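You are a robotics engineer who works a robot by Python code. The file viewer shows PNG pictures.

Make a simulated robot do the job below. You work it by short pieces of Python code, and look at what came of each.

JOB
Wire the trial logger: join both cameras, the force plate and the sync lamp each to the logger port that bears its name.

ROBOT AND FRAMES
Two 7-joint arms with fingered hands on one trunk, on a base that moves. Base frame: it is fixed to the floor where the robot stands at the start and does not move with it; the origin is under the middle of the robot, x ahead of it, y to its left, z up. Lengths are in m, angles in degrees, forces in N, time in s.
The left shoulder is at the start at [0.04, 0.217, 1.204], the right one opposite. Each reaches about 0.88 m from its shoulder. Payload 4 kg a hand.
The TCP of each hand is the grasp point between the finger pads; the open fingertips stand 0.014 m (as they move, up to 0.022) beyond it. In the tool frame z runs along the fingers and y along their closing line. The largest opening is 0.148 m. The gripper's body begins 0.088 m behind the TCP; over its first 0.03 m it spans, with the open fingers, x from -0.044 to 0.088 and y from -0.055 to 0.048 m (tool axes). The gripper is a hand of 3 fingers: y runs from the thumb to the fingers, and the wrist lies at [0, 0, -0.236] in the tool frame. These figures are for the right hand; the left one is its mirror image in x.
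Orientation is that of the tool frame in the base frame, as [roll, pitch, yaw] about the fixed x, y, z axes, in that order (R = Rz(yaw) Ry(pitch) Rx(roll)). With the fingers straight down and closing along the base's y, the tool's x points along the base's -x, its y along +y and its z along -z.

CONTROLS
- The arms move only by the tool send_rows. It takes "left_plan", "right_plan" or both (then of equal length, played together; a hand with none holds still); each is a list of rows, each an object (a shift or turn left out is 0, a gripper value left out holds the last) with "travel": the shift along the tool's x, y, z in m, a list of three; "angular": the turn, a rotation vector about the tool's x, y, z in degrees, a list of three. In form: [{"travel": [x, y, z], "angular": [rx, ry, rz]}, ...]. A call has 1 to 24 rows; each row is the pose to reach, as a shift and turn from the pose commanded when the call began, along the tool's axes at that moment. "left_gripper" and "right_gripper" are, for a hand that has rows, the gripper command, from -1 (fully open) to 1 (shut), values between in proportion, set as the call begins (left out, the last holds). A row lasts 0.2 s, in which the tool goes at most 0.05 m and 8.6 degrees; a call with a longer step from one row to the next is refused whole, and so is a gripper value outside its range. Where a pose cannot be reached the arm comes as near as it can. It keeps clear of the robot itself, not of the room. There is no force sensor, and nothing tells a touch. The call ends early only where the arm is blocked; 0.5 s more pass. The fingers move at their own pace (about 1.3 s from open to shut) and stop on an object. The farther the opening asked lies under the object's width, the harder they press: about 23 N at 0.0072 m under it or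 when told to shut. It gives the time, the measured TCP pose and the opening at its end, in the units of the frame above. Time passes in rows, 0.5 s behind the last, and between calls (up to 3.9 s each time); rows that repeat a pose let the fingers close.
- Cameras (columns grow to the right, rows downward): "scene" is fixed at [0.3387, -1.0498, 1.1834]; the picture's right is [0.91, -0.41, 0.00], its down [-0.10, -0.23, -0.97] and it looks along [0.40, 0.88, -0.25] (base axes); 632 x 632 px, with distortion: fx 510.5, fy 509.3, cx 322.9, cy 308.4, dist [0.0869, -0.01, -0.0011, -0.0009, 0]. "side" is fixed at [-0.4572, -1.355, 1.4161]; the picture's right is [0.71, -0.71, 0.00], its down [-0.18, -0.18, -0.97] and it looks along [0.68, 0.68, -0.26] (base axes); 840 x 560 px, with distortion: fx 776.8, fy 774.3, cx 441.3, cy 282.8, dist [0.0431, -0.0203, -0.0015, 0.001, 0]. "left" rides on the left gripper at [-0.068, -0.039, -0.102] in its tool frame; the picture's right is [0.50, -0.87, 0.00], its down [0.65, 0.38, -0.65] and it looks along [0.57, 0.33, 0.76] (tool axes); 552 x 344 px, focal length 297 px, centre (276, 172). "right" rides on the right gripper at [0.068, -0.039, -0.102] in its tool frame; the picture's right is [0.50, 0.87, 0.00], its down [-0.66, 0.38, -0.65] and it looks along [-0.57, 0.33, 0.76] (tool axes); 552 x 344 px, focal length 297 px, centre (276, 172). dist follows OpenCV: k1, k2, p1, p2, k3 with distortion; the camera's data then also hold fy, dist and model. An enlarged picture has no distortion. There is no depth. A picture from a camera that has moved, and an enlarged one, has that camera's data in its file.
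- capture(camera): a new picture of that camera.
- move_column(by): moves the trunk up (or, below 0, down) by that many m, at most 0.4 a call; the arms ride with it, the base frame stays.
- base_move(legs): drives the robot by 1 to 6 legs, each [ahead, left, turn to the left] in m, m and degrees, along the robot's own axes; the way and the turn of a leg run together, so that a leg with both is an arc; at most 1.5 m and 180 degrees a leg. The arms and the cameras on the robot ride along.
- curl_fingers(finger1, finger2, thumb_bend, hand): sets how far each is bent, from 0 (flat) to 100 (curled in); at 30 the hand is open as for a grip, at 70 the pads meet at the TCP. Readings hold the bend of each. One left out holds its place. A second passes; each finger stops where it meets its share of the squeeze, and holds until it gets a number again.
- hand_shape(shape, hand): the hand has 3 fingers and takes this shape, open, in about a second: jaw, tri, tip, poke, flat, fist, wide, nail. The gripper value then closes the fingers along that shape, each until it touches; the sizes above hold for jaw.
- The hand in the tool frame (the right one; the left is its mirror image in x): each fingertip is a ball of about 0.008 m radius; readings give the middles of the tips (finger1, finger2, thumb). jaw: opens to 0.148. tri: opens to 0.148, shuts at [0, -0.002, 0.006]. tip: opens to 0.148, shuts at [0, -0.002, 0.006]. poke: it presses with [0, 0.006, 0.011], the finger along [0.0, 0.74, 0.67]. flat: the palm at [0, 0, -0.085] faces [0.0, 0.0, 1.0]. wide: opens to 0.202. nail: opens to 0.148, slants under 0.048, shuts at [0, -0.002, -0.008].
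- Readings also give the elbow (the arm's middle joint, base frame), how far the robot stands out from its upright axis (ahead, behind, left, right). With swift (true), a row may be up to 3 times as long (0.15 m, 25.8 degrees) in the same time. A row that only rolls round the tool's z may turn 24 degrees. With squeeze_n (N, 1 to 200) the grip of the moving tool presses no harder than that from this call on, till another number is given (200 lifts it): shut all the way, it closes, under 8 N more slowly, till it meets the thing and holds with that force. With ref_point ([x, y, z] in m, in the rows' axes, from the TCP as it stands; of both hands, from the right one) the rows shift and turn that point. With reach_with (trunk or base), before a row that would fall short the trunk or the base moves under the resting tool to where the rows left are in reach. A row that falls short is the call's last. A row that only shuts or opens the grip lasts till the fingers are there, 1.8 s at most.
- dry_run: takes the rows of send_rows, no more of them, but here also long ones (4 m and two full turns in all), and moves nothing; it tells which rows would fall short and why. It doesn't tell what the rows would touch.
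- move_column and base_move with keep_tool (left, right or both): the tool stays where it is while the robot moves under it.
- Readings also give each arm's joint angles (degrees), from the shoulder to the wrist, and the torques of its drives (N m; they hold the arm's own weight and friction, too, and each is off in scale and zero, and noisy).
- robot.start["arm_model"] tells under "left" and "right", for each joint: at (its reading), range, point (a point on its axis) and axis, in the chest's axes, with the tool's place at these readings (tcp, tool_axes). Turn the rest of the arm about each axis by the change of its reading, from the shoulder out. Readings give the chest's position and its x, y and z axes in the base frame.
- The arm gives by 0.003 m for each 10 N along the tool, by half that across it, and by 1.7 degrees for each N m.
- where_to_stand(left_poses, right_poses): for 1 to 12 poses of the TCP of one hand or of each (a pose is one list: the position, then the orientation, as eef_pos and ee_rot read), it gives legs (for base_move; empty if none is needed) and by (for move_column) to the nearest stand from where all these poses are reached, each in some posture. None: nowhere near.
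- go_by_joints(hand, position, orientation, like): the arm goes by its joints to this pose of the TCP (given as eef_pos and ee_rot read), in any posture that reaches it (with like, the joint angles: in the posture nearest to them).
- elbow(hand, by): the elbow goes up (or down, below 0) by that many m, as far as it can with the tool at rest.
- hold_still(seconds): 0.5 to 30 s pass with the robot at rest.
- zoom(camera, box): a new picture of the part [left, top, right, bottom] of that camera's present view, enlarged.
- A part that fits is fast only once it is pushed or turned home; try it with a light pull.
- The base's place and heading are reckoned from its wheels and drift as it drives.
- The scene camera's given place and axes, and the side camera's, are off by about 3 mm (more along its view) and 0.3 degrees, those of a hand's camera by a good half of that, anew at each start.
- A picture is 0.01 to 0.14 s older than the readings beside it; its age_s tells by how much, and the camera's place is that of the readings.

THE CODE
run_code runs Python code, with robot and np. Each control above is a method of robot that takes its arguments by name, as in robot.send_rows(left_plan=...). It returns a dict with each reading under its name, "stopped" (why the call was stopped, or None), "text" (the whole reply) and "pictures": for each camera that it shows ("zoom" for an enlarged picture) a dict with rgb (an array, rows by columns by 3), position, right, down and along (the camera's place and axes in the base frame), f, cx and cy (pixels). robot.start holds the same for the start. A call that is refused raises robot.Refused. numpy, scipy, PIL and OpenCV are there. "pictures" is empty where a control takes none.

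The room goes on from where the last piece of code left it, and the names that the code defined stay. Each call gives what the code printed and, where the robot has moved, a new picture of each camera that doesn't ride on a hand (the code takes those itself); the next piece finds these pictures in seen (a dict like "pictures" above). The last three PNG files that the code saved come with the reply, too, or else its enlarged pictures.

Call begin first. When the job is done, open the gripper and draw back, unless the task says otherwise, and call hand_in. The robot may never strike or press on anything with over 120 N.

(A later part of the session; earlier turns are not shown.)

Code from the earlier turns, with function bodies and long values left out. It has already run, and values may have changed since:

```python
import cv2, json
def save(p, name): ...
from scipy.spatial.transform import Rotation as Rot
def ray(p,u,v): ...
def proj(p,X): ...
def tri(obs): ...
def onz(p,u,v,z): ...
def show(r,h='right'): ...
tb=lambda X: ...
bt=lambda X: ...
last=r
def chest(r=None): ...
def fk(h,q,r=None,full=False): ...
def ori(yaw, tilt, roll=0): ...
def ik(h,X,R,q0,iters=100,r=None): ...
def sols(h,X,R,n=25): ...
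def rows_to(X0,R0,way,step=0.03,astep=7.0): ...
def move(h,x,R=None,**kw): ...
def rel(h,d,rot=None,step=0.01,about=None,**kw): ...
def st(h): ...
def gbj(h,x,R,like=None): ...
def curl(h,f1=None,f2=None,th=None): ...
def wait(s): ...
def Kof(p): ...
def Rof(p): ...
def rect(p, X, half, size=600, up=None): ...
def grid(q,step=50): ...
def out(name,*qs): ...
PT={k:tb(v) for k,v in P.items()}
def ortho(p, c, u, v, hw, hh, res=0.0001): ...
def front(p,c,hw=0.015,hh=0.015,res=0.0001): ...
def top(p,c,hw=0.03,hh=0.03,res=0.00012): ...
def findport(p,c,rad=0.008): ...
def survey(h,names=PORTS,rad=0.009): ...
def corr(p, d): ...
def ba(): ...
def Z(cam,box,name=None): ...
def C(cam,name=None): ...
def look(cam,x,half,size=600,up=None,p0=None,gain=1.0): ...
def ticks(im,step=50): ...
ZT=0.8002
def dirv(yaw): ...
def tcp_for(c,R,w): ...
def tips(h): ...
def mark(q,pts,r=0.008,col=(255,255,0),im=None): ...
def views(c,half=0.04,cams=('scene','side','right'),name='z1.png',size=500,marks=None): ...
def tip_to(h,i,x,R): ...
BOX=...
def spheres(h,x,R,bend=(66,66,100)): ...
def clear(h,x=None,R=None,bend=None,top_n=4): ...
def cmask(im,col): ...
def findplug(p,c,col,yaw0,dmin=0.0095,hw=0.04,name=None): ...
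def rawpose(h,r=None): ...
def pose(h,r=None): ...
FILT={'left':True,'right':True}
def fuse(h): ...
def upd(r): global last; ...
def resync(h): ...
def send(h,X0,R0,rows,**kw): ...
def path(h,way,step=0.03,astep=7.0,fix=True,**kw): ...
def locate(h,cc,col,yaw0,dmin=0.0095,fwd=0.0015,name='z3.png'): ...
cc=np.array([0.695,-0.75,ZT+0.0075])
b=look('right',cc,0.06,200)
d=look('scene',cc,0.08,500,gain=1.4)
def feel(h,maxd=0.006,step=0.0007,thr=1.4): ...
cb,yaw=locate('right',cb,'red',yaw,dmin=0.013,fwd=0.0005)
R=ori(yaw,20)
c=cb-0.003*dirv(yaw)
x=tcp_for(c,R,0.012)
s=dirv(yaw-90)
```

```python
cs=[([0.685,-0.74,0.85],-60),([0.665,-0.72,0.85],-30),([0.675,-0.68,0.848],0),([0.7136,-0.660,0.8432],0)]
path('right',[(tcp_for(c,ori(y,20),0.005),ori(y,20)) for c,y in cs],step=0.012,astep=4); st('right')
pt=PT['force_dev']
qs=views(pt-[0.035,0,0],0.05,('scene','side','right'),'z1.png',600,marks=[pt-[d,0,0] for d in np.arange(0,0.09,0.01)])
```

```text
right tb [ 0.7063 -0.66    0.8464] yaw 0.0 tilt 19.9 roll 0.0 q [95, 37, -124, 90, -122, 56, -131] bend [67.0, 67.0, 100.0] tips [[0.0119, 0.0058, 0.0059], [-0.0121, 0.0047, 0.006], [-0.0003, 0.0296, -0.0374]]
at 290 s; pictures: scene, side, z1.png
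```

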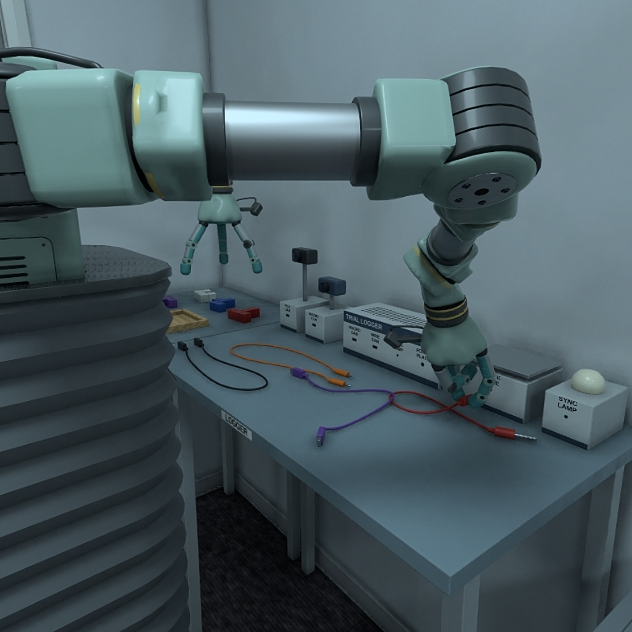

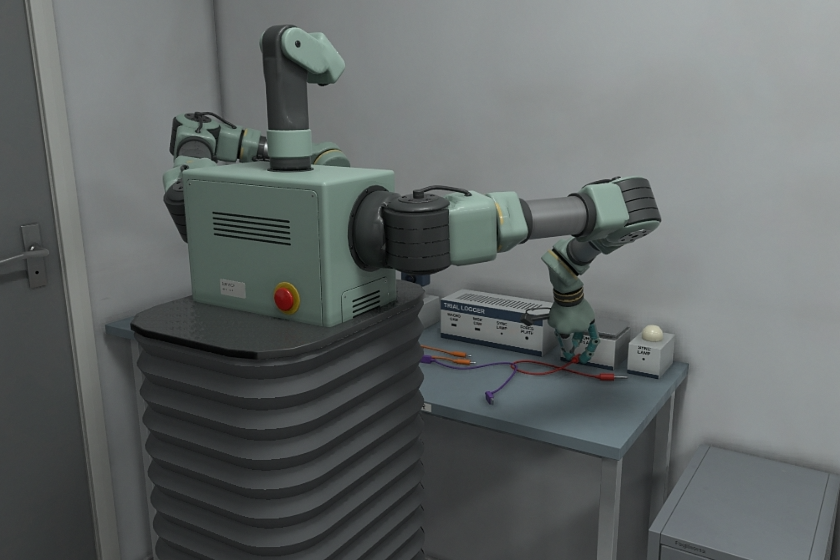

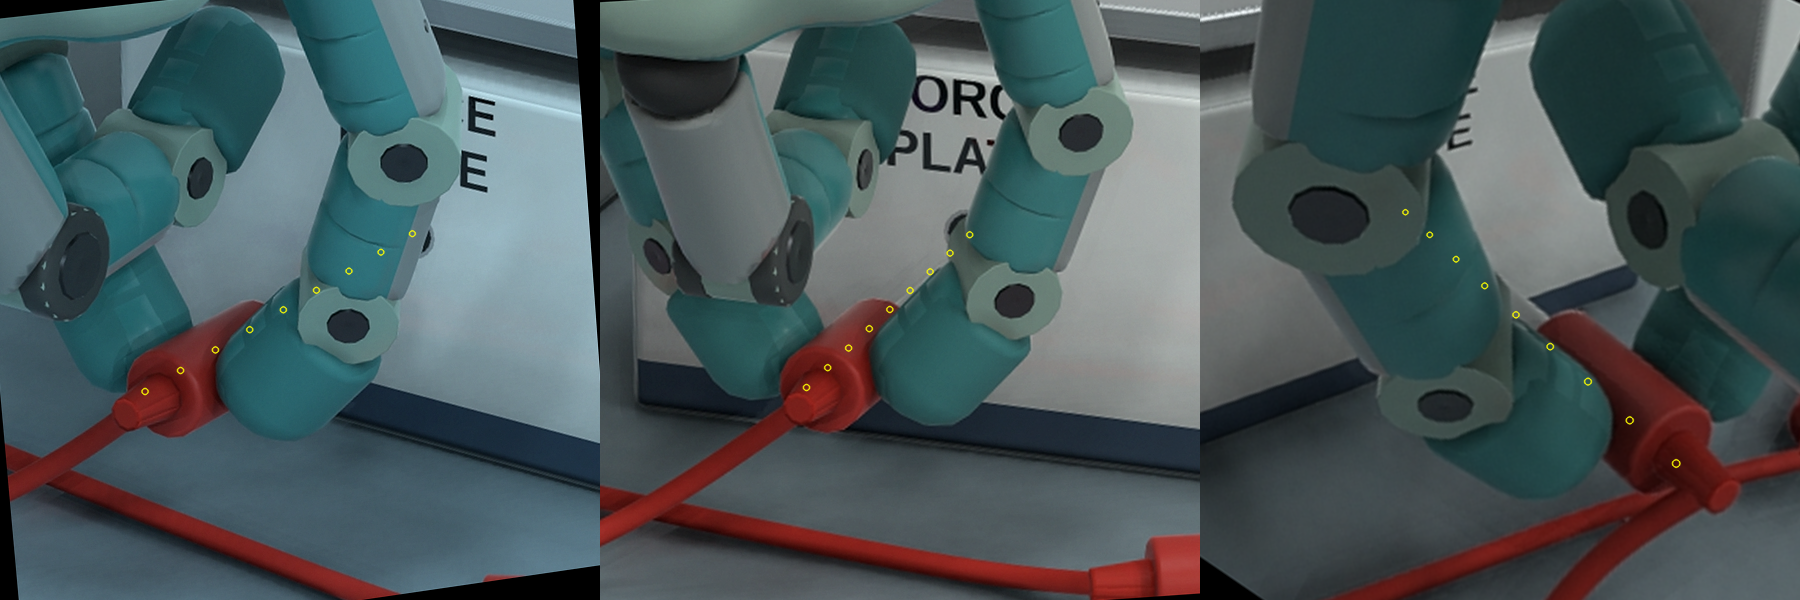

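```python
cs=[([0.66,-0.68,0.845],-10),([0.60,-0.70,0.835],-40),([0.60,-0.715,0.8108],-45)]
path('right',[(tcp_for(c,ori(y,20),0.005),ori(y,20)) for c,y in cs],step=0.008,astep=4); st('right')
curl('right',62,62); rel('right',[0,0,0.05],step=0.01)
cb=np.array([0.724,-0.733,ZT+0.0075]); yaw=-58; R=ori(yaw,20)
move('right',tcp_for(cb+[0,0,0.05],R,0.012),R); print(clear('right'))
cb,yaw=locate('right',cb,'red',yaw,dmin=0.013,fwd=0.0005)
R=ori(yaw,20); c=cb-0.002*dirv(yaw); c[2]=ZT+0.0115; x=tcp_for(c,R,0.012); print(clear('right',x,R,top_n=8))
```

```text
right tb [ 0.5946 -0.71    0.8143] yaw -45.2 tilt 20.2 roll 0.0 q [91, 43, -124, 110, -145, 81, -79] bend [65.0, 66.0, 100.0] tips [[0.0134, 0.0081, 0.0074], [-0.0129, 0.0091, 0.0064], [-0.0004, 0.0288, -0.039]]
[(('f11', 'force'), np.float64(14.1)), (('f12', 'force'), np.float64(14.9)), (('f10', 'force'), np.float64(22.1)), (('f11', 'sync'), np.float64(29.1))]
plug [ 0.7236 -0.7274  0.8077] yaw -62.0 width 16.4 len 36.7
[(('f10', 'table'), np.float64(3.6)), (('f20', 'table'), np.float64(3.6)), (('f12', 'force'), np.float64(11.5)), (('f11', 'force'), np.float64(14.2)), (('cam', 'force'), np.float64(15.6)), (('f11', 'table'), np.float64(18.6)), (('f21', 'table'), np.float64(18.6)), (('f10', 'force'), np.float64(23.1))]
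at 300 s; pictures: scene, side, z3.png
```

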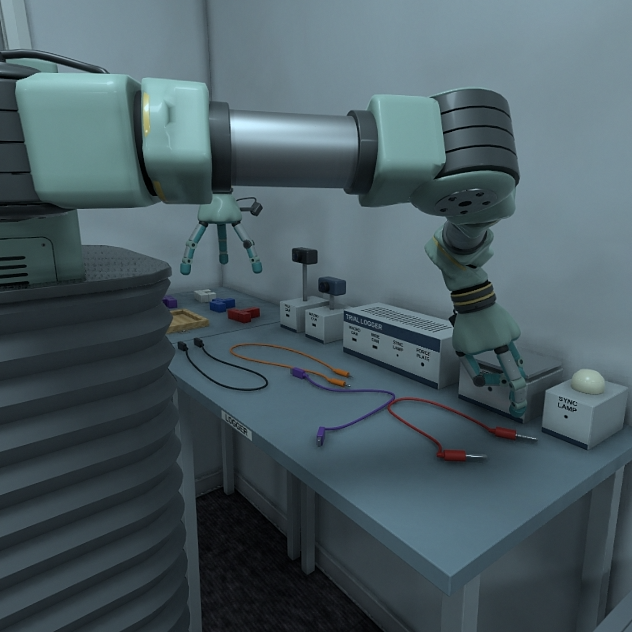

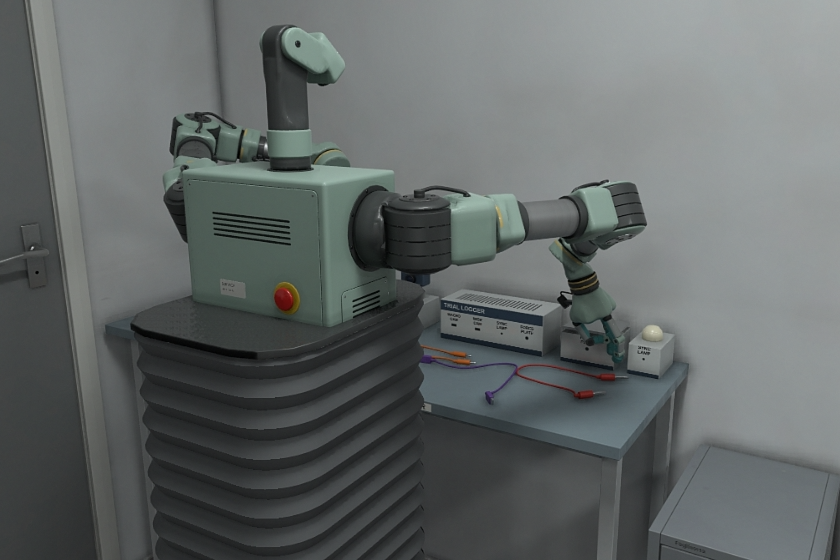

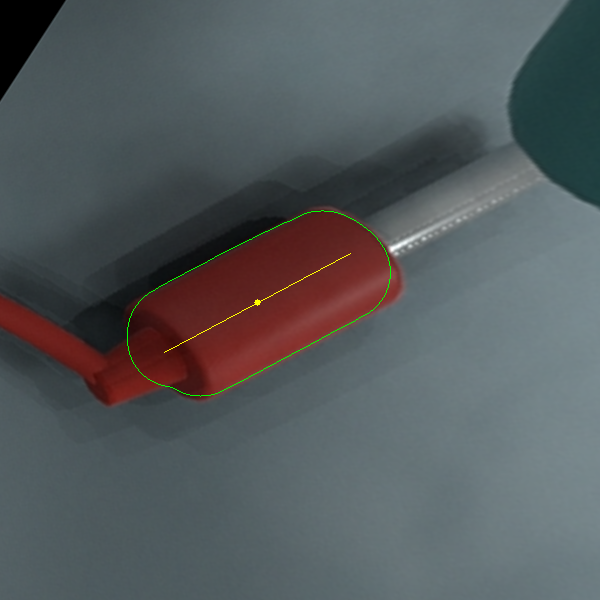

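```python
def pick_round(h,x,R,close,rise=0.0027,open_=63):
    curl(h,open_,open_)
    move(h,x+[0,0,0.016],R,step=0.01); move(h,x,R,step=0.004)
    feel(h); rel(h,[0,0,rise])
    curl(h,close,close); print(last[h+'_bend'],last[h+'_fingertips'][:2],last[h+'_joint torques'][:4])
    rel(h,[0,0,0.015],step=0.003); FILT[h]=True; st(h)
pick_round('right',x,R,67)
views(c+[0,0,0.012],0.04,('scene','side','right'),'z2.png');
```

```text
feel True [20.  19.8 20.  19.8 20.  19. ] 18.44 z 0.8105
[66.0, 66.0, 100.0] [[0.0113, 0.0099, 0.0061], [-0.0136, 0.0076, 0.0063]] [18.7, 1.15, 4.55, -1.06]
right tb [ 0.7183 -0.7175  0.8282] yaw -61.9 tilt 20.0 roll 0.0 q [88, 30, -118, 73, -126, 80, -90] bend [65.0, 67.0, 100.0] tips [[0.0112, 0.0157, 0.005], [-0.0126, 0.0075, 0.0049], [0.0003, 0.0277, -0.0405]]
at 313 s; pictures: scene, side, z2.png
```

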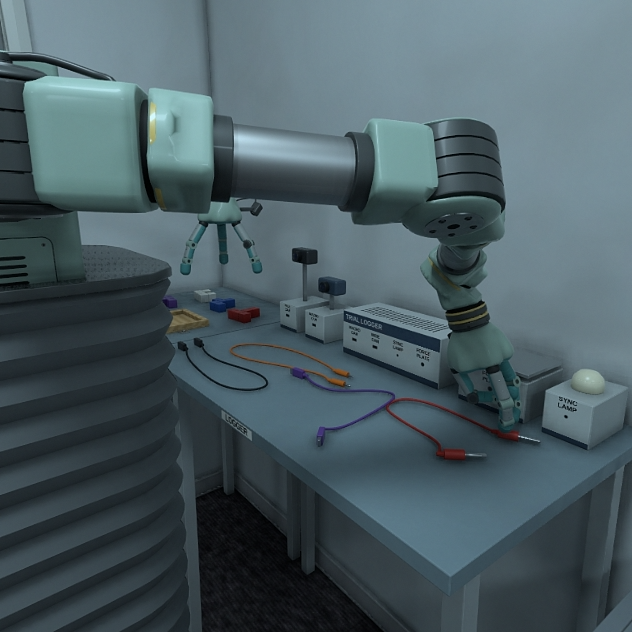

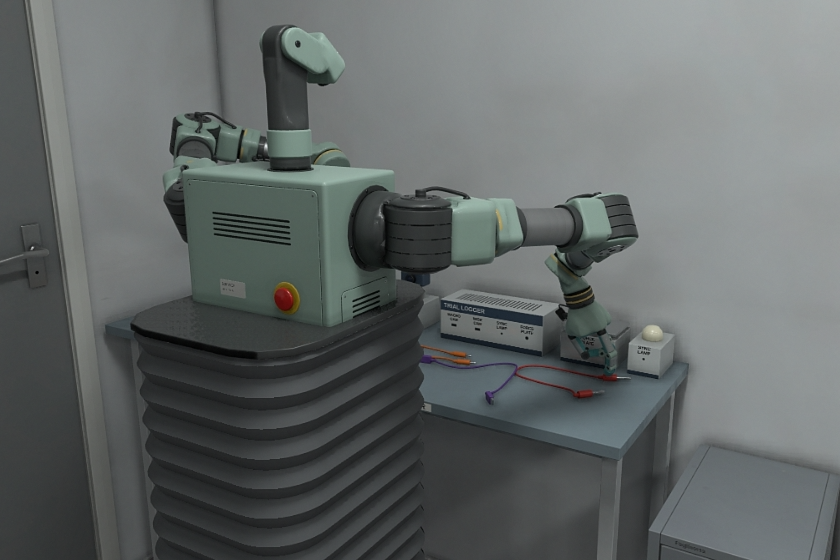

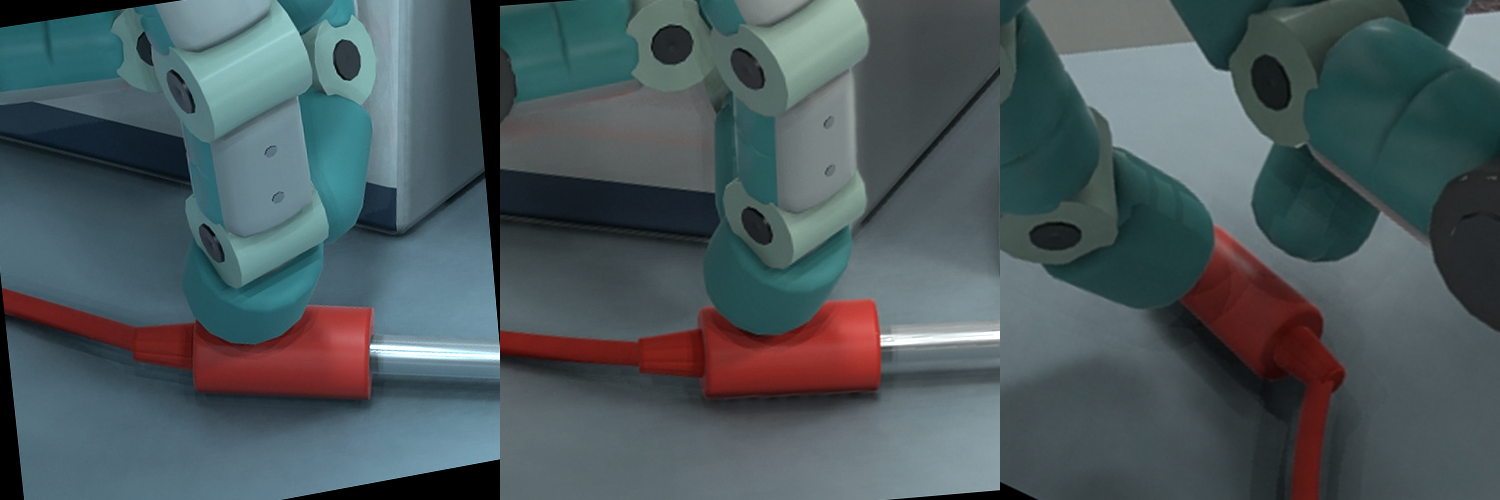

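```python
wait(1); print(last['right_bend'],last['right_fingertips'])
curl('right',62,62); print(last['right_bend'],last['right_fingertips'])
wait(1); print(last['right_bend'],last['right_fingertips'])
rel('right',[0,0,0.03],step=0.01)
cb,yaw=locate('right',[0.7236,-0.73,ZT+0.0075],'red',-62,dmin=0.013,fwd=0.0005)
print(last['text'])
```

```text
[67.0, 67.0, 100.0] [[0.0117, 0.0066, 0.0063], [-0.0123, 0.0068, 0.0056], [0.0, 0.0288, -0.0377]]
[62.0, 62.0, 99.0] [[0.0195, 0.011, 0.006], [-0.0199, 0.011, 0.0062], [0.0005, 0.0281, -0.0395]]
[62.0, 62.0, 100.0] [[0.0195, 0.011, 0.006], [-0.0199, 0.011, 0.0062], [0.0005, 0.0281, -0.0395]]
plug [ 0.7231 -0.7327  0.8077] yaw -65.0 width 16.7 len 37.9
time: 317.5
left_eef_pos: [0.5908, 0.0246, 0.9991]
left_ee_rot: [179.9, 0.1, -135.7]
left_grip_width: 0.1477
left_shape: jaw
left_bend: [30.0, 30.0, 30.0]
left_fingertips: [[-0.0704, 0.041, 0.0061], [0.0699, 0.0416, 0.006], [0.0003, -0.0825, 0.0065]]
left_joint angles: [114.4, 50.1, -119.0, 105.6, -105.0, 91.4, -36.9]
left_joint torques: [17.26, -3.69, 8.66, -1.26, -0.09, -0.02, -0.01]
left_elbow: [0.3476, 0.1574, 1.2925]
right_eef_pos: [0.8719, -0.521, 0.8576]
right_ee_rot: [160.1, 0.0, 41.8]
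right_grip_width: 0.0365
right_shape: fingers
right_bend: [62.0, 62.0, 99.0]
right_fingertips: [[0.0195, 0.011, 0.006], [-0.0199, 0.011, 0.0062], [0.0005, 0.0281, -0.0395]]
right_joint angles: [91.9, 30.9, -118.5, 75.2, -125.3, 83.0, -91.5]
right_joint torques: [21.08, 1.22, 4.78, -0.81, -0.18, 0.22, -0.07]
right_elbow: [0.648, -0.6555, 1.2008]
right joints allow a turn about the tool's z of: [280.0, -80.0]
trunk travel left (down, up): [-0.377, 0.128]
robot x, y, heading: [0.201, -0.3769, 14.2]
stands out: [0.675, 0.276, 0.559, 0.462]
chest position: [0.2039, -0.3757, 1.2033]
chest axes: [[0.9688, 0.2477, -0.0048], [-0.2477, 0.9688, -0.0004], [0.0045, 0.0016, 1.0]]
at 318 s; pictures: scene, side, z3.png
```

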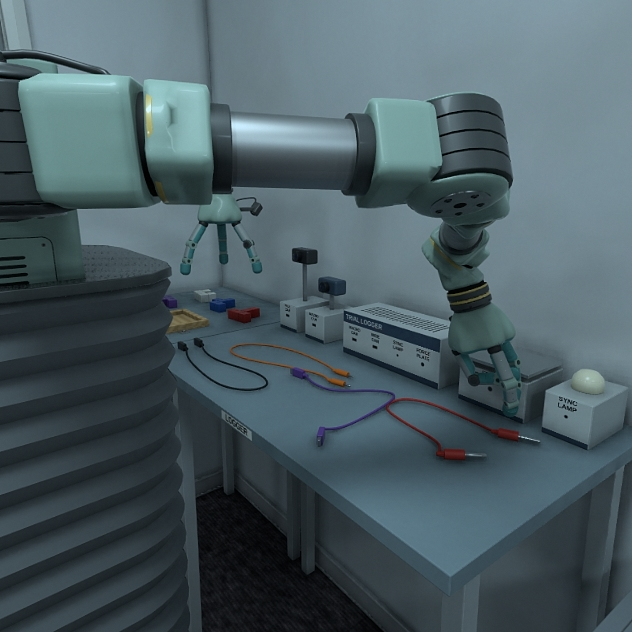

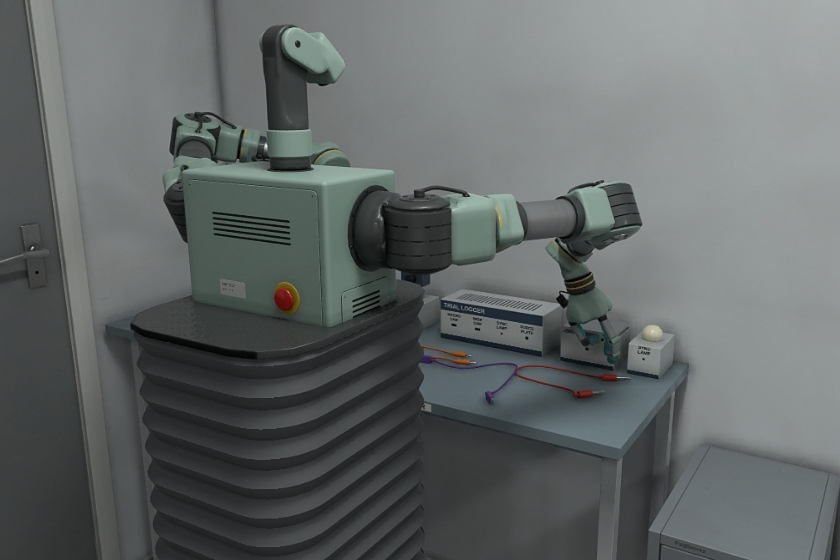

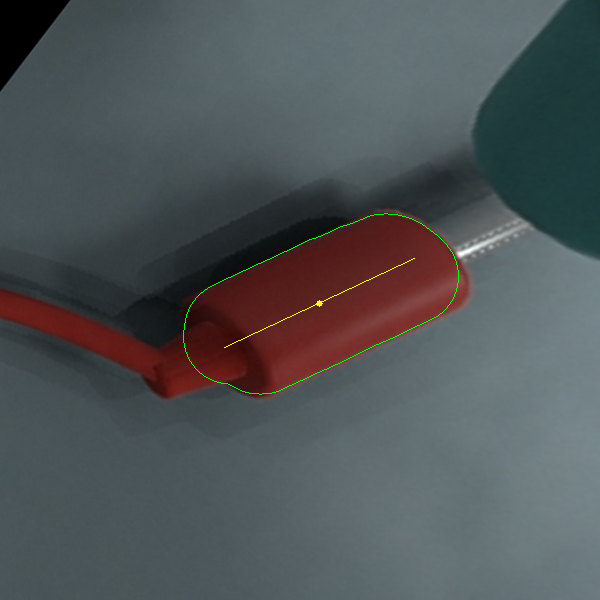

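```python
R=ori(yaw,20); c=cb-0.002*dirv(yaw); c[2]=ZT+0.0115; x=tcp_for(c,R,0.012); x[2]=0.8140
curl('right',63,63)
move('right',x+[0,0,0.016],R,step=0.01); move('right',x+[0,0,0.003],R,step=0.004); move('right',x,R,step=0.004); FILT['right']=False
print(last['right_joint torques'][:4],tb(rawpose('right')[0]))
curl('right',69,69); print(last['right_bend'],last['right_fingertips'][:2],last['right_joint torques'][:4],tb(rawpose('right')[0]))
for i in range(2):
    wait(0.7); print(last['right_bend'],last['right_fingertips'][:2],last['right_joint torques'][:4],tb(rawpose('right')[0]))
out('z1.png',look('scene',c,0.03,400,gain=1.4),look('side',c,0.03,400,gain=1.4),look('right',c,0.03,400))
for i in range(3):
    rel('right',[0,0,0.004],step=0.004); print(last['right_bend'],last['right_fingertips'][:2],last['right_joint torques'][:4])
FILT['right']=True
views(c+[0,0,0.012],0.04,('scene','side','right'),'z2.png');
```

```text
[19.9, 1.16, 4.41, -0.93] [ 0.7188 -0.7229  0.8122]
[66.0, 66.0, 100.0] [[0.012, 0.006, 0.0081], [-0.0128, 0.0064, 0.0081]] [17.88, 0.21, 4.06, -0.54] [ 0.7182 -0.7233  0.8148]
[66.0, 66.0, 100.0] [[0.012, 0.006, 0.0076], [-0.0117, 0.0063, 0.008]] [18.4, 0.57, 4.31, -0.52] [ 0.7193 -0.7216  0.8152]
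[66.0, 66.0, 100.0] [[0.012, 0.006, 0.0076], [-0.0117, 0.0063, 0.008]] [18.38, 0.9, 4.1, -0.77] [ 0.7193 -0.7216  0.8152]
[66.0, 66.0, 100.0] [[0.012, 0.006, 0.0076], [-0.0117, 0.0063, 0.008]] [20.89, 1.5, 4.88, -0.64]
[66.0, 66.0, 100.0] [[0.012, 0.006, 0.0076], [-0.0117, 0.0063, 0.008]] [20.24, 0.3, 4.74, -1.51]
[66.0, 66.0, 100.0] [[0.012, 0.006, 0.0076], [-0.0117, 0.0063, 0.008]] [20.61, 1.73, 4.72, -0.65]
at 327 s; pictures: scene, side, z1.png, z2.png
```

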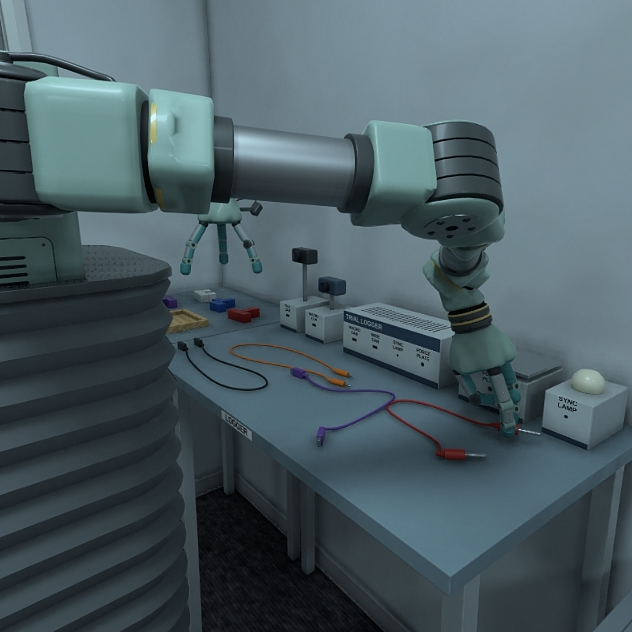

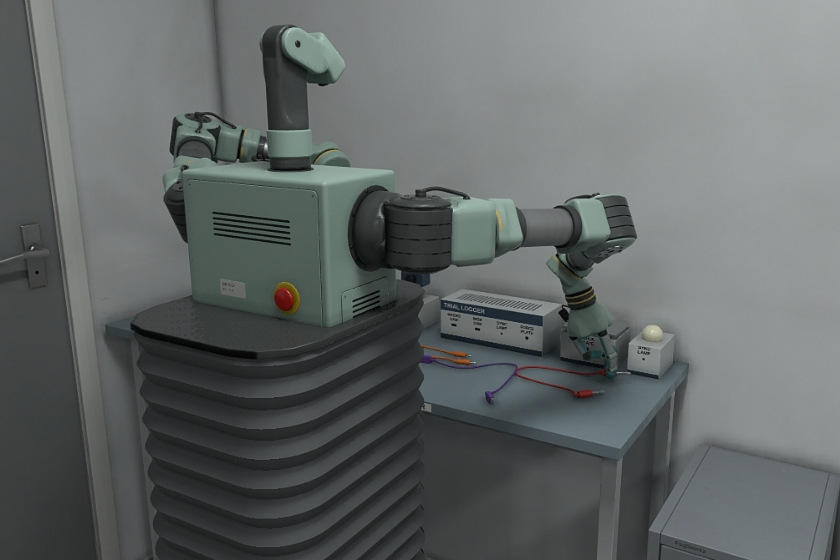

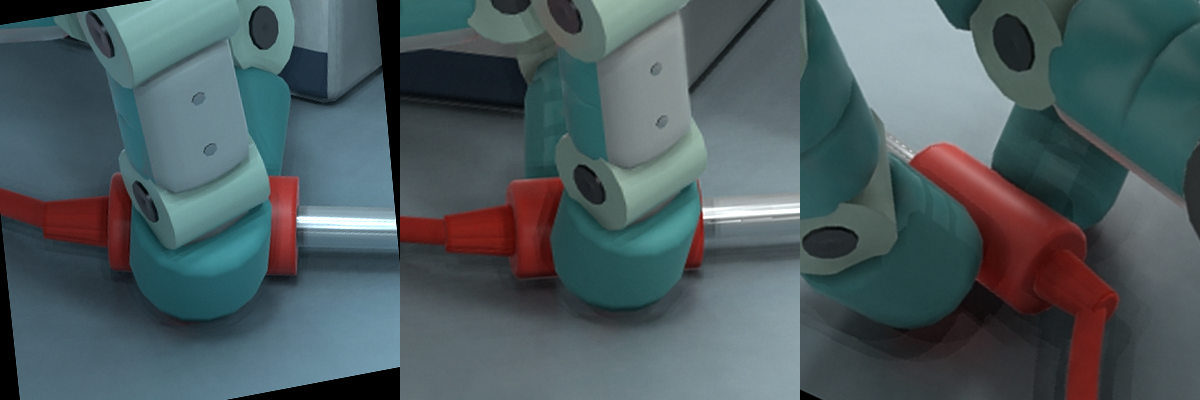

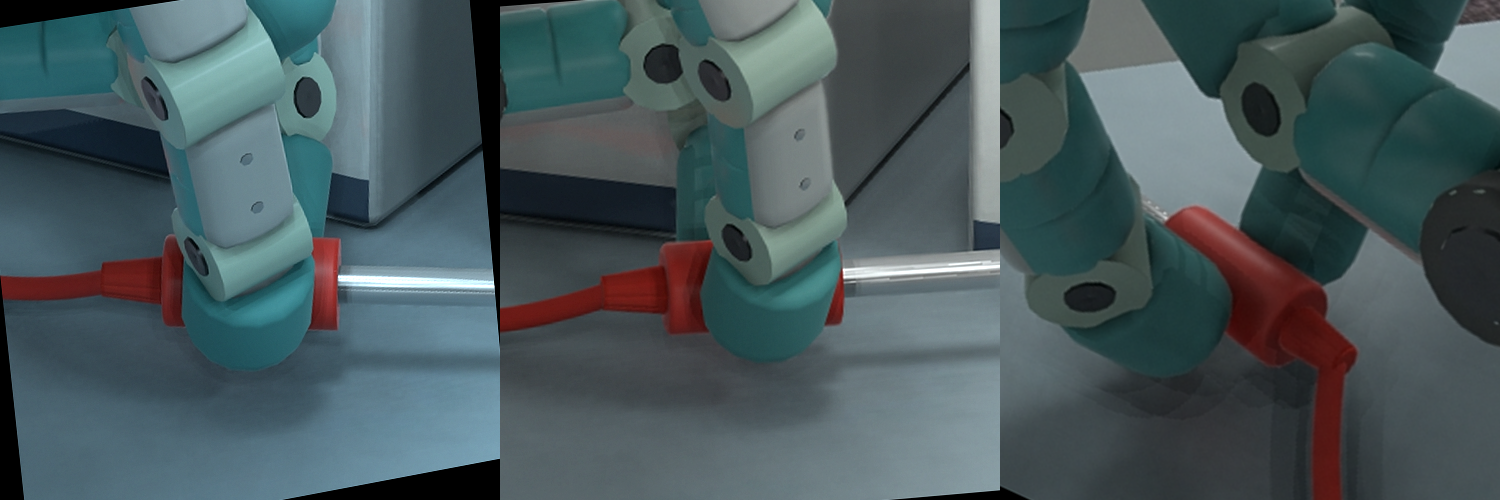

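```python
cs=[([0.715,-0.725,0.85],-65),([0.69,-0.66,0.86],-45),([0.68,-0.58,0.86],-15),([0.69,-0.53,0.85],0),([0.7136,-0.516,0.8432],0)]
path('right',[(tcp_for(c,ori(y,20),0.005),ori(y,20)) for c,y in cs],step=0.012,astep=4); st('right')
CAMT={'right':(np.array([0.068,-0.039,-0.102]),np.array([[0.5,0.866,0],[-0.655,0.378,-0.655],[-0.567,0.327,0.756]])),
      'left':(np.array([-0.068,-0.039,-0.102]),np.array([[0.5,-0.866,0],[0.655,0.378,-0.655],[0.567,0.327,0.756]]))}
OTHER={'left':'right','right':'left'}
def sph_arr(h,x,R,bend):
    S=spheres(h,x,R,bend); return np.array([s[1] for s in S]),np.array([s[2] for s in S]),[s[0] for s in S]
def boxclear(Pp,r,extra=()):
    m=9
    for lo,hi in list(BOX.values())+list(extra):
        m=min(m,(np.linalg.norm(np.maximum(0,np.maximum(np.array(lo)-Pp,Pp-np.array(hi))),axis=1)-r).min())
    return m
def segclear(a,b,Pp,r):
    d=b-a; s=np.clip((Pp-a)@d/(d@d),0,1); return (np.linalg.norm(a+s[:,None]*d-Pp,axis=1)-r).min()
PLUGZONE=[([0.70,-0.83,0.8],[0.79,0.0,0.852]),([0.43,-0.84,0.8],[0.79,0.3,0.825])]
def plan_view(h,tg,az,el,n=1500,bend=(40,30,40),dist=(0.19,0.33),spread=(12,8),seed=0,others=None):
    rg=np.random.default_rng(seed); tg=np.atleast_2d(tg); c0=tg.mean(0); o=OTHER[h]
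    Po,ro,_=sph_arr(o,tb(pose(o)[0]),pose(o)[1],last[o+'_bend']) if others is None else others
    cand=[]; sx=1 if h=='right' else -1
    for i in range(n):
        a=az+rg.uniform(-1,1)*spread[0]; e=el+rg.uniform(-1,1)*spread[1]; d=rg.uniform(*dist)
        v=np.cos(np.radians(e))*dirv(a)+np.array([0,0,np.sin(np.radians(e))]); cp=c0-d*v
        a2=a+rg.uniform(-22,22); tl=rg.uniform(-15,35)
        R=Rot.from_rotvec(bt(dirv(a2-90))*np.radians(tl)).as_matrix()@ori(a2+60*sx,0)
        x=cp-tb(R@CAMT[h][0]); cc=(bt(tg)-bt(cp))@R@CAMT[h][1].T; uv=297*cc[:,:2]/cc[:,2:]
        if (np.abs(uv[:,0])>200).any() or (np.abs(uv[:,1])>125).any(): continue
        Pp,r,nm=sph_arr(h,x,R,bend); bc=boxclear(Pp,r,PLUGZONE)
        if bc<0.012: continue
        hc=(np.linalg.norm(Pp[:,None]-Po[None],axis=2)-r[:,None]-ro[None]).min()
        if hc<0.035: continue
        fm=np.array([k[:2] in('f1','f2','th') for k in nm])
        own=min(segclear(cp,t_,Pp[fm],r[fm]) for t_ in tg); oth=min(segclear(cp,t_,Po,ro) for t_ in tg)
        if own<0.006 or oth<0.002: continue
        cand.append((d*8+abs(a-az)/20+abs(e-el)/10+abs(tl)/60-min(own,0.015)*40-min(oth,0.01)*60,x,R,(round(a),round(e),round(d,2),round(tl),round(bc,3),round(hc,3),round(own,3),round(oth,3)),a2+60*sx))
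    cand.sort(key=lambda c:c[0])
    for sc_,x,R,info,y in cand[:40]:
        q0=np.array([95,30,-115,90,-120,85,np.clip(-125-sx*(((y*sx+300)%360)-300)*sx,-170,170)])
        q,ok=ik(h,bt(x),R,q0)
        if ok and q[3]>25: print('view',info,x,round(y),q.round()); return x,R,y
    print('no view',len(cand)); return None
pt=PT['L_force']; tg=[pt,pt-[0.02,0,0],pt-[0.045,0,0]]
vA=plan_view('left',tg,-70,-22); vB=plan_view('left',tg,-85,-62,spread=(20,8))
```

```text
right tb [ 0.706  -0.516   0.8467] yaw 0.0 tilt 20.1 roll -0.0 q [92, 20, -120, 88, -127, 64, -119] bend [66.0, 66.0, 100.0] tips [[0.012, 0.006, 0.0076], [-0.0117, 0.0063, 0.008], [-0.0001, 0.0278, -0.0381]]
view (-73, -23, 0.3, 28, np.float64(0.013), np.float64(0.042), np.float64(0.027), np.float64(0.004)) [ 0.7142 -0.3656  0.9031] -132 [  83.   25.  -95.   75. -100.   64.   77.]
view (-85, -58, 0.31, 7, np.float64(0.092), np.float64(0.036), np.float64(0.027), np.float64(0.013)) [ 0.7372 -0.4427  1.0129] -155 [  98.   -9. -107.   27.  -96.  103.   27.]
at 334 s; pictures: scene, side
```

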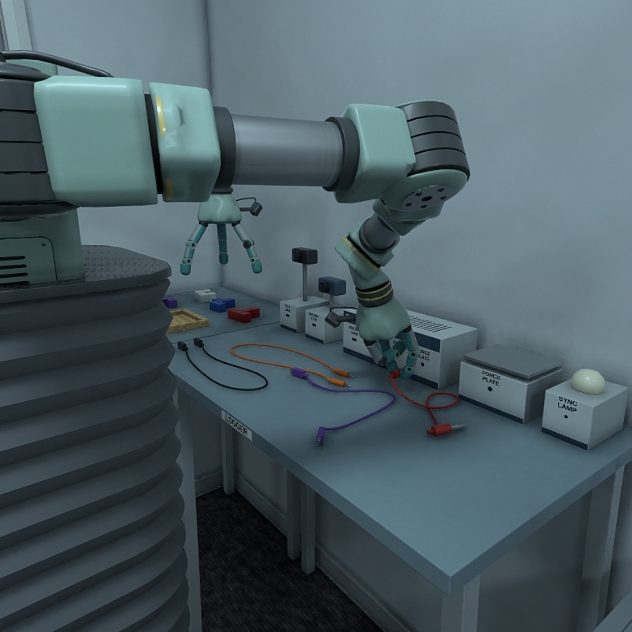

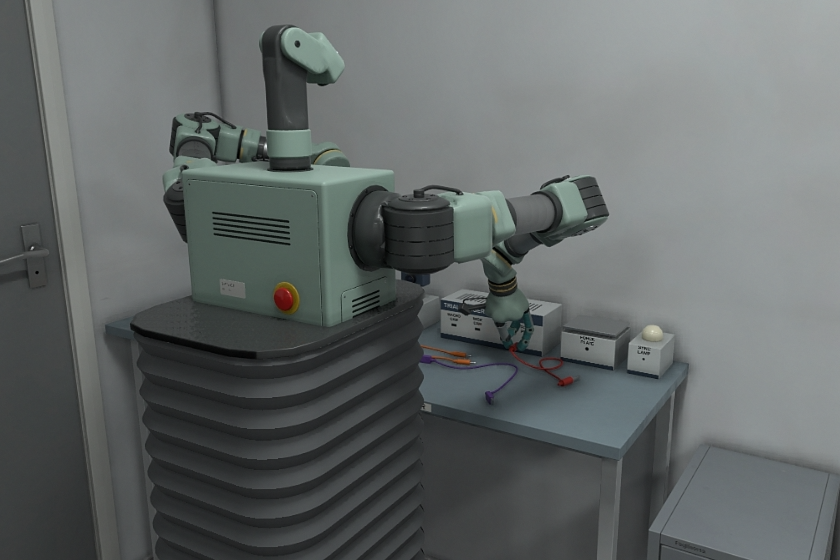

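```python
def checkpath(h,way,bend=None,extra=()):
    X0,R0=pose(h); o=OTHER[h]; Po,ro,_=sph_arr(o,tb(pose(o)[0]),pose(o)[1],last[o+'_bend']); bc=hc=9
    for X,R in rows_to(X0,R0,[(bt(x),R) for x,R in way],0.015,6):
        Pp,r,nm=sph_arr(h,tb(X),R,bend or last[h+'_bend']); bc=min(bc,boxclear(Pp,r,extra))
        hc=min(hc,(np.linalg.norm(Pp[:,None]-Po[None],axis=2)-r[:,None]-ro[None]).min())
    return round(bc,4),round(hc,4)
def safe(h,way,mb=0.008,mh=0.02,extra=(),**kw):
    bc,hc=checkpath(h,way,extra=extra)
    if bc<mb or hc<mh: raise RuntimeError('too close %s %s'%(bc,hc))
    return path(h,way,**kw)
def portview(cam,port,c,half=0.035,size=700,gain=1.0,p0=None):
    # enlarged view, turned a little so that the port falls exactly on its known place
    q=look(cam,c,half,size,p0=p0); p=q['raw']; f=findport(p,PT[port],0.004)
    if f:
        o,d=ray(p,f['u'],f['v']); X=bt(PT[port]); sh=X-(o+d*((X-o)@d)); p=dict(p); p['position']=p['position']+sh
        print(cam,'port seen',round(f['w']*1000,1),round(f['h']*1000,1),'shift mm',tb(sh)*1000)
    else: print(cam,'port not found')
    q=rect(p,bt(c),half,size); q['raw']=p
    if gain!=1: q['rgb']=np.clip(q['rgb'].astype(float)*gain,0,255).astype(np.uint8)
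    return q
curl('left',40,30,40)
safe('left',[([0.62,-0.20,0.99],ori(180,0)),(vA[0]+[-0.03,0.04,0.04],vA[1]),vA[:2]]); st('left')
qa=portview('left','L_force',pt-[0.03,0,0],0.04)
safe('left',[(vA[0]+[-0.01,0.0,0.08],vA[1]),vB[:2]]); st('left')
qb=portview('left','L_force',pt-[0.03,0,0],0.04)
ax=[pt-[d,0,0] for d in np.arange(0,0.09,0.01)]
out('z1.png',mark(qa,ax,0.0002),mark(qb,ax,0.0002))
```

```text
Traceback (most recent call last):
  File "code54", line 23, in <module>
    safe('left',[([0.62,-0.20,0.99],ori(180,0)),(vA[0]+[-0.03,0.04,0.04],vA[1]),vA[:2]]); st('left')
    ~~~~^^^^^^^^^^^^^^^^^^^^^^^^^^^^^^^^^^^^^^^^^^^^^^^^^^^^^^^^^^^^^^^^^^^^^^^^^^^^^^^^
  File "code54", line 10, in safe
    if bc<mb or hc<mh: raise RuntimeError('too close %s %s'%(bc,hc))
                       ^^^^^^^^^^^^^^^^^^^^^^^^^^^^^^^^^^^^^^^^^^^^^
RuntimeError: too close 0.0068 0.0419
at 336 s; pictures: scene, side
```

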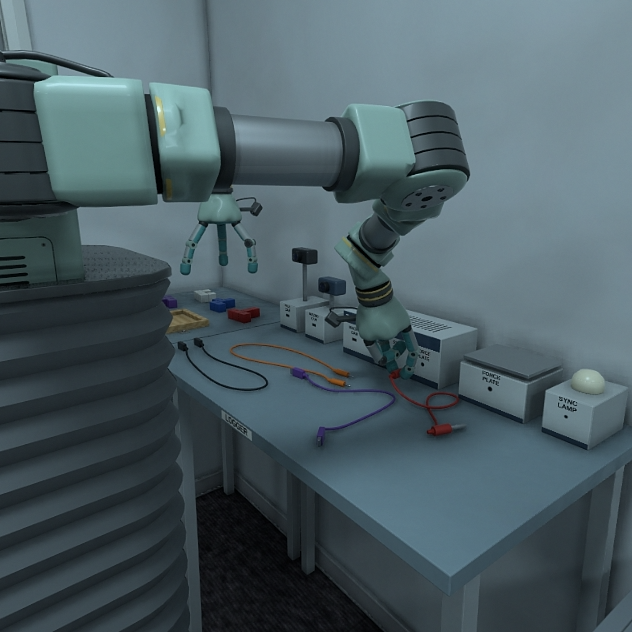

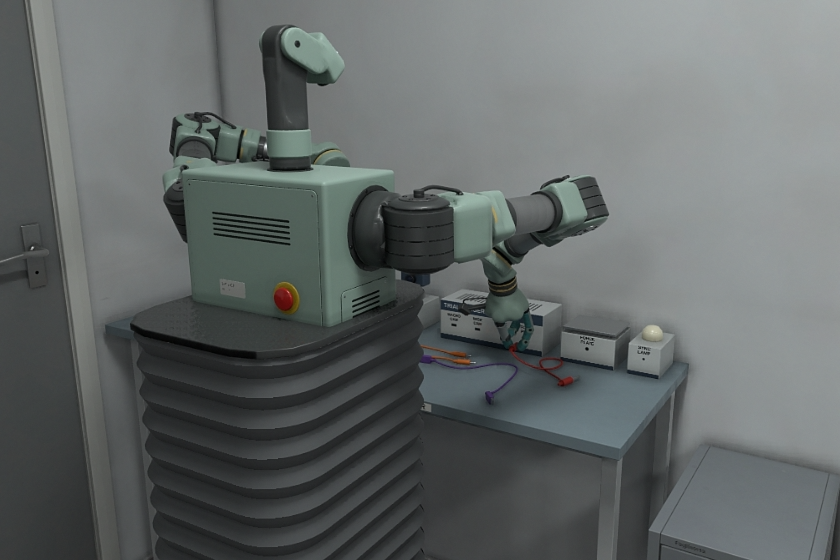

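```python
wait(0.5); print(last['left_bend'])
vA=(vA[0]+[-0.012,0,0],vA[1],vA[2])
safe('left',[([0.62,-0.20,0.99],ori(180,0)),(vA[0]+[-0.03,0.04,0.04],vA[1]),vA[:2]]); st('left')
qa=portview('left','L_force',pt-[0.03,0,0],0.04)
safe('left',[(vA[0]+[-0.01,0.0,0.08],vA[1]),vB[:2]]); st('left')
qb=portview('left','L_force',pt-[0.03,0,0],0.04)
ax=[pt-[d,0,0] for d in np.arange(0,0.09,0.01)]
out('z1.png',mark(qa,ax,0.0002),mark(qb,ax,0.0002))
```

```text
[39.0, 30.0, 38.0]
left tb [ 0.7017 -0.366   0.9036] yaw -134.5 tilt 13.7 roll 24.2 q [82, 27, -92, 80, -105, 66, 81] bend [40.0, 30.0, 38.0] tips [[-0.0557, 0.0322, 0.0065], [0.0699, 0.0416, 0.006], [-0.0001, -0.0629, 0.0061]]
left port seen 7.4 7.4 shift mm [ 1.0512  0.4965 -0.0396]
left tb [ 0.737  -0.4428  1.0129] yaw -155.5 tilt 3.5 roll 6.2 q [98, -6, -105, 34, -98, 101, 31] bend [40.0, 30.0, 38.0] tips [[-0.0557, 0.0322, 0.0065], [0.0699, 0.0416, 0.006], [-0.0001, -0.0629, 0.0061]]
left port not found
at 346 s; pictures: scene, side, z1.png
```

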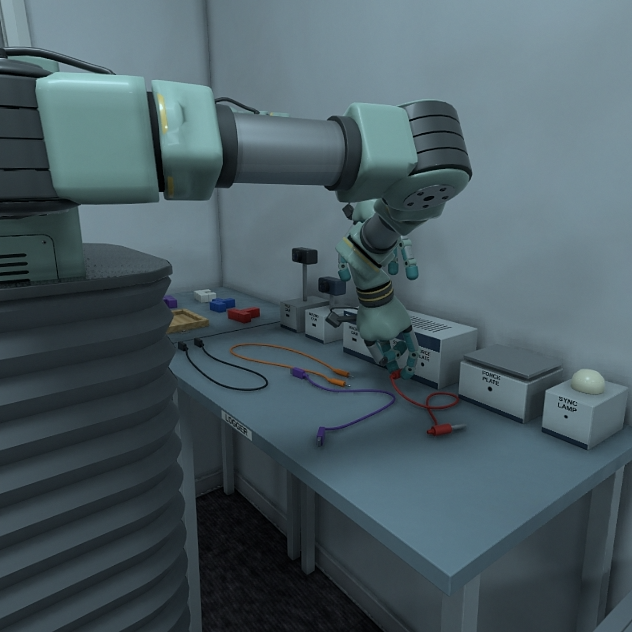

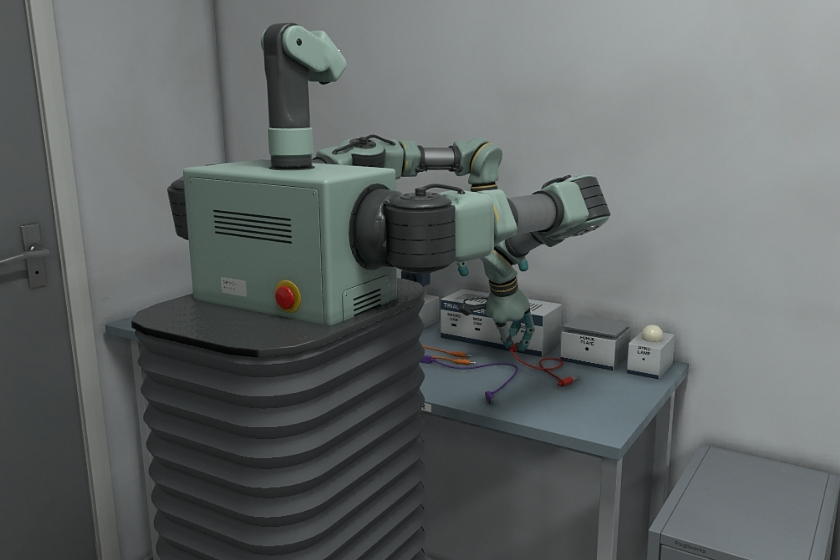

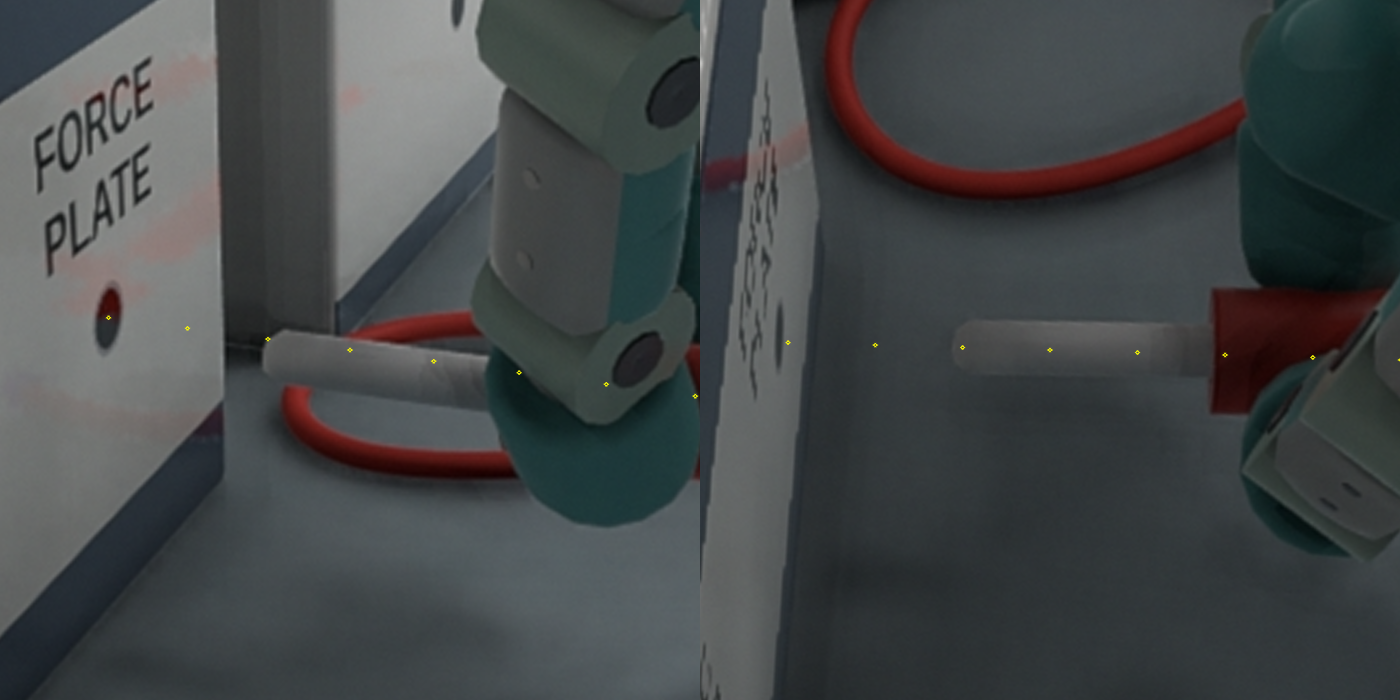

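```python
def pinq(q,port,u,v):
    o,d=ray(q,u,v); X=bt(PT[port]); sh=X-(o+d*((X-o)@d)); q=dict(q); q['position']=q['position']+sh; return q
def axis_from(obs):
    # obs: (view, tip px, rear px)
    tip,e=tri([(q,*a) for q,a,b in obs]); ns=[]
    for q,a,b in obs:
        n=np.cross(ray(q,*a)[1],ray(q,*b)[1]); ns.append(n/np.linalg.norm(n))
    d=tb(np.linalg.svd(np.array(ns))[2][-1]); d*=np.sign(d[0])
    return tb(tip),d,e
def report(tip,d,port):
    print('tip-port mm',(tip-PT[port])*1000,'yaw %.1f pitch %.1f'%(np.degrees(np.arctan2(d[1],d[0])),np.degrees(np.arcsin(d[2]))))
qb2=pinq(qb,'L_force',80,337)
tip,d,e=axis_from([(qa,(263,352),(470,381)),(qb2,(252,346),(512,350))]); print(e); report(tip,d,'L_force')
pts=[tip-d*s for s in (0,0.03,0.06,0.07)]
views(tip-d*0.05,0.03,('scene','side','right'),'z1.png',500,marks=pts);
```

```text
[0.22, 0.22]
tip-port mm [-19.4301  -0.4415  -1.8304] yaw 1.5 pitch 1.0
at 346 s; pictures: z1.png
```

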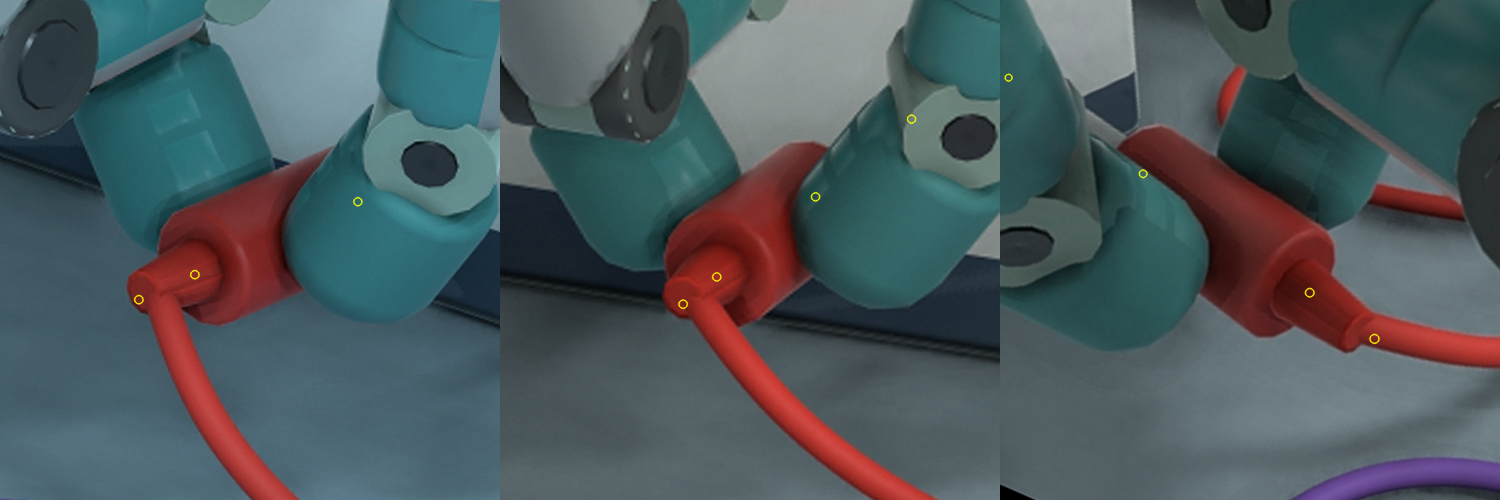

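```python
def tau(h): return np.array(last[h+'_joint torques'])
def force(h,t0):
    x,RR,pts,axs=fk(h,last[h+'_joint angles'],full=True)
    J=np.array([np.cross(a,x-p) for p,a in zip(pts,axs)]); w=1/np.array([.35,.35,.25,.22,.08,.08,.08])
    return tb(np.linalg.lstsq(J*w[:,None],-(tau(h)-t0)*w,rcond=None)[0]).round(1)
safe('left',[(vA[0]+[-0.01,0.0,0.08],vA[1]),vA[:2]])
FILT['right']=False
rel('right',[0.0155,0.00044,0.0018],rot=[0,0.4,-1.3],about=tip,step=0.004)
qa=portview('left','L_force',pt-[0.015,0,0],0.025)
out('z1.png',mark(qa,[pt-[d,0,0] for d in np.arange(0,0.04,0.004)],0.0001))
```

```text
left port not found
at 351 s; pictures: scene, side, z1.png
```

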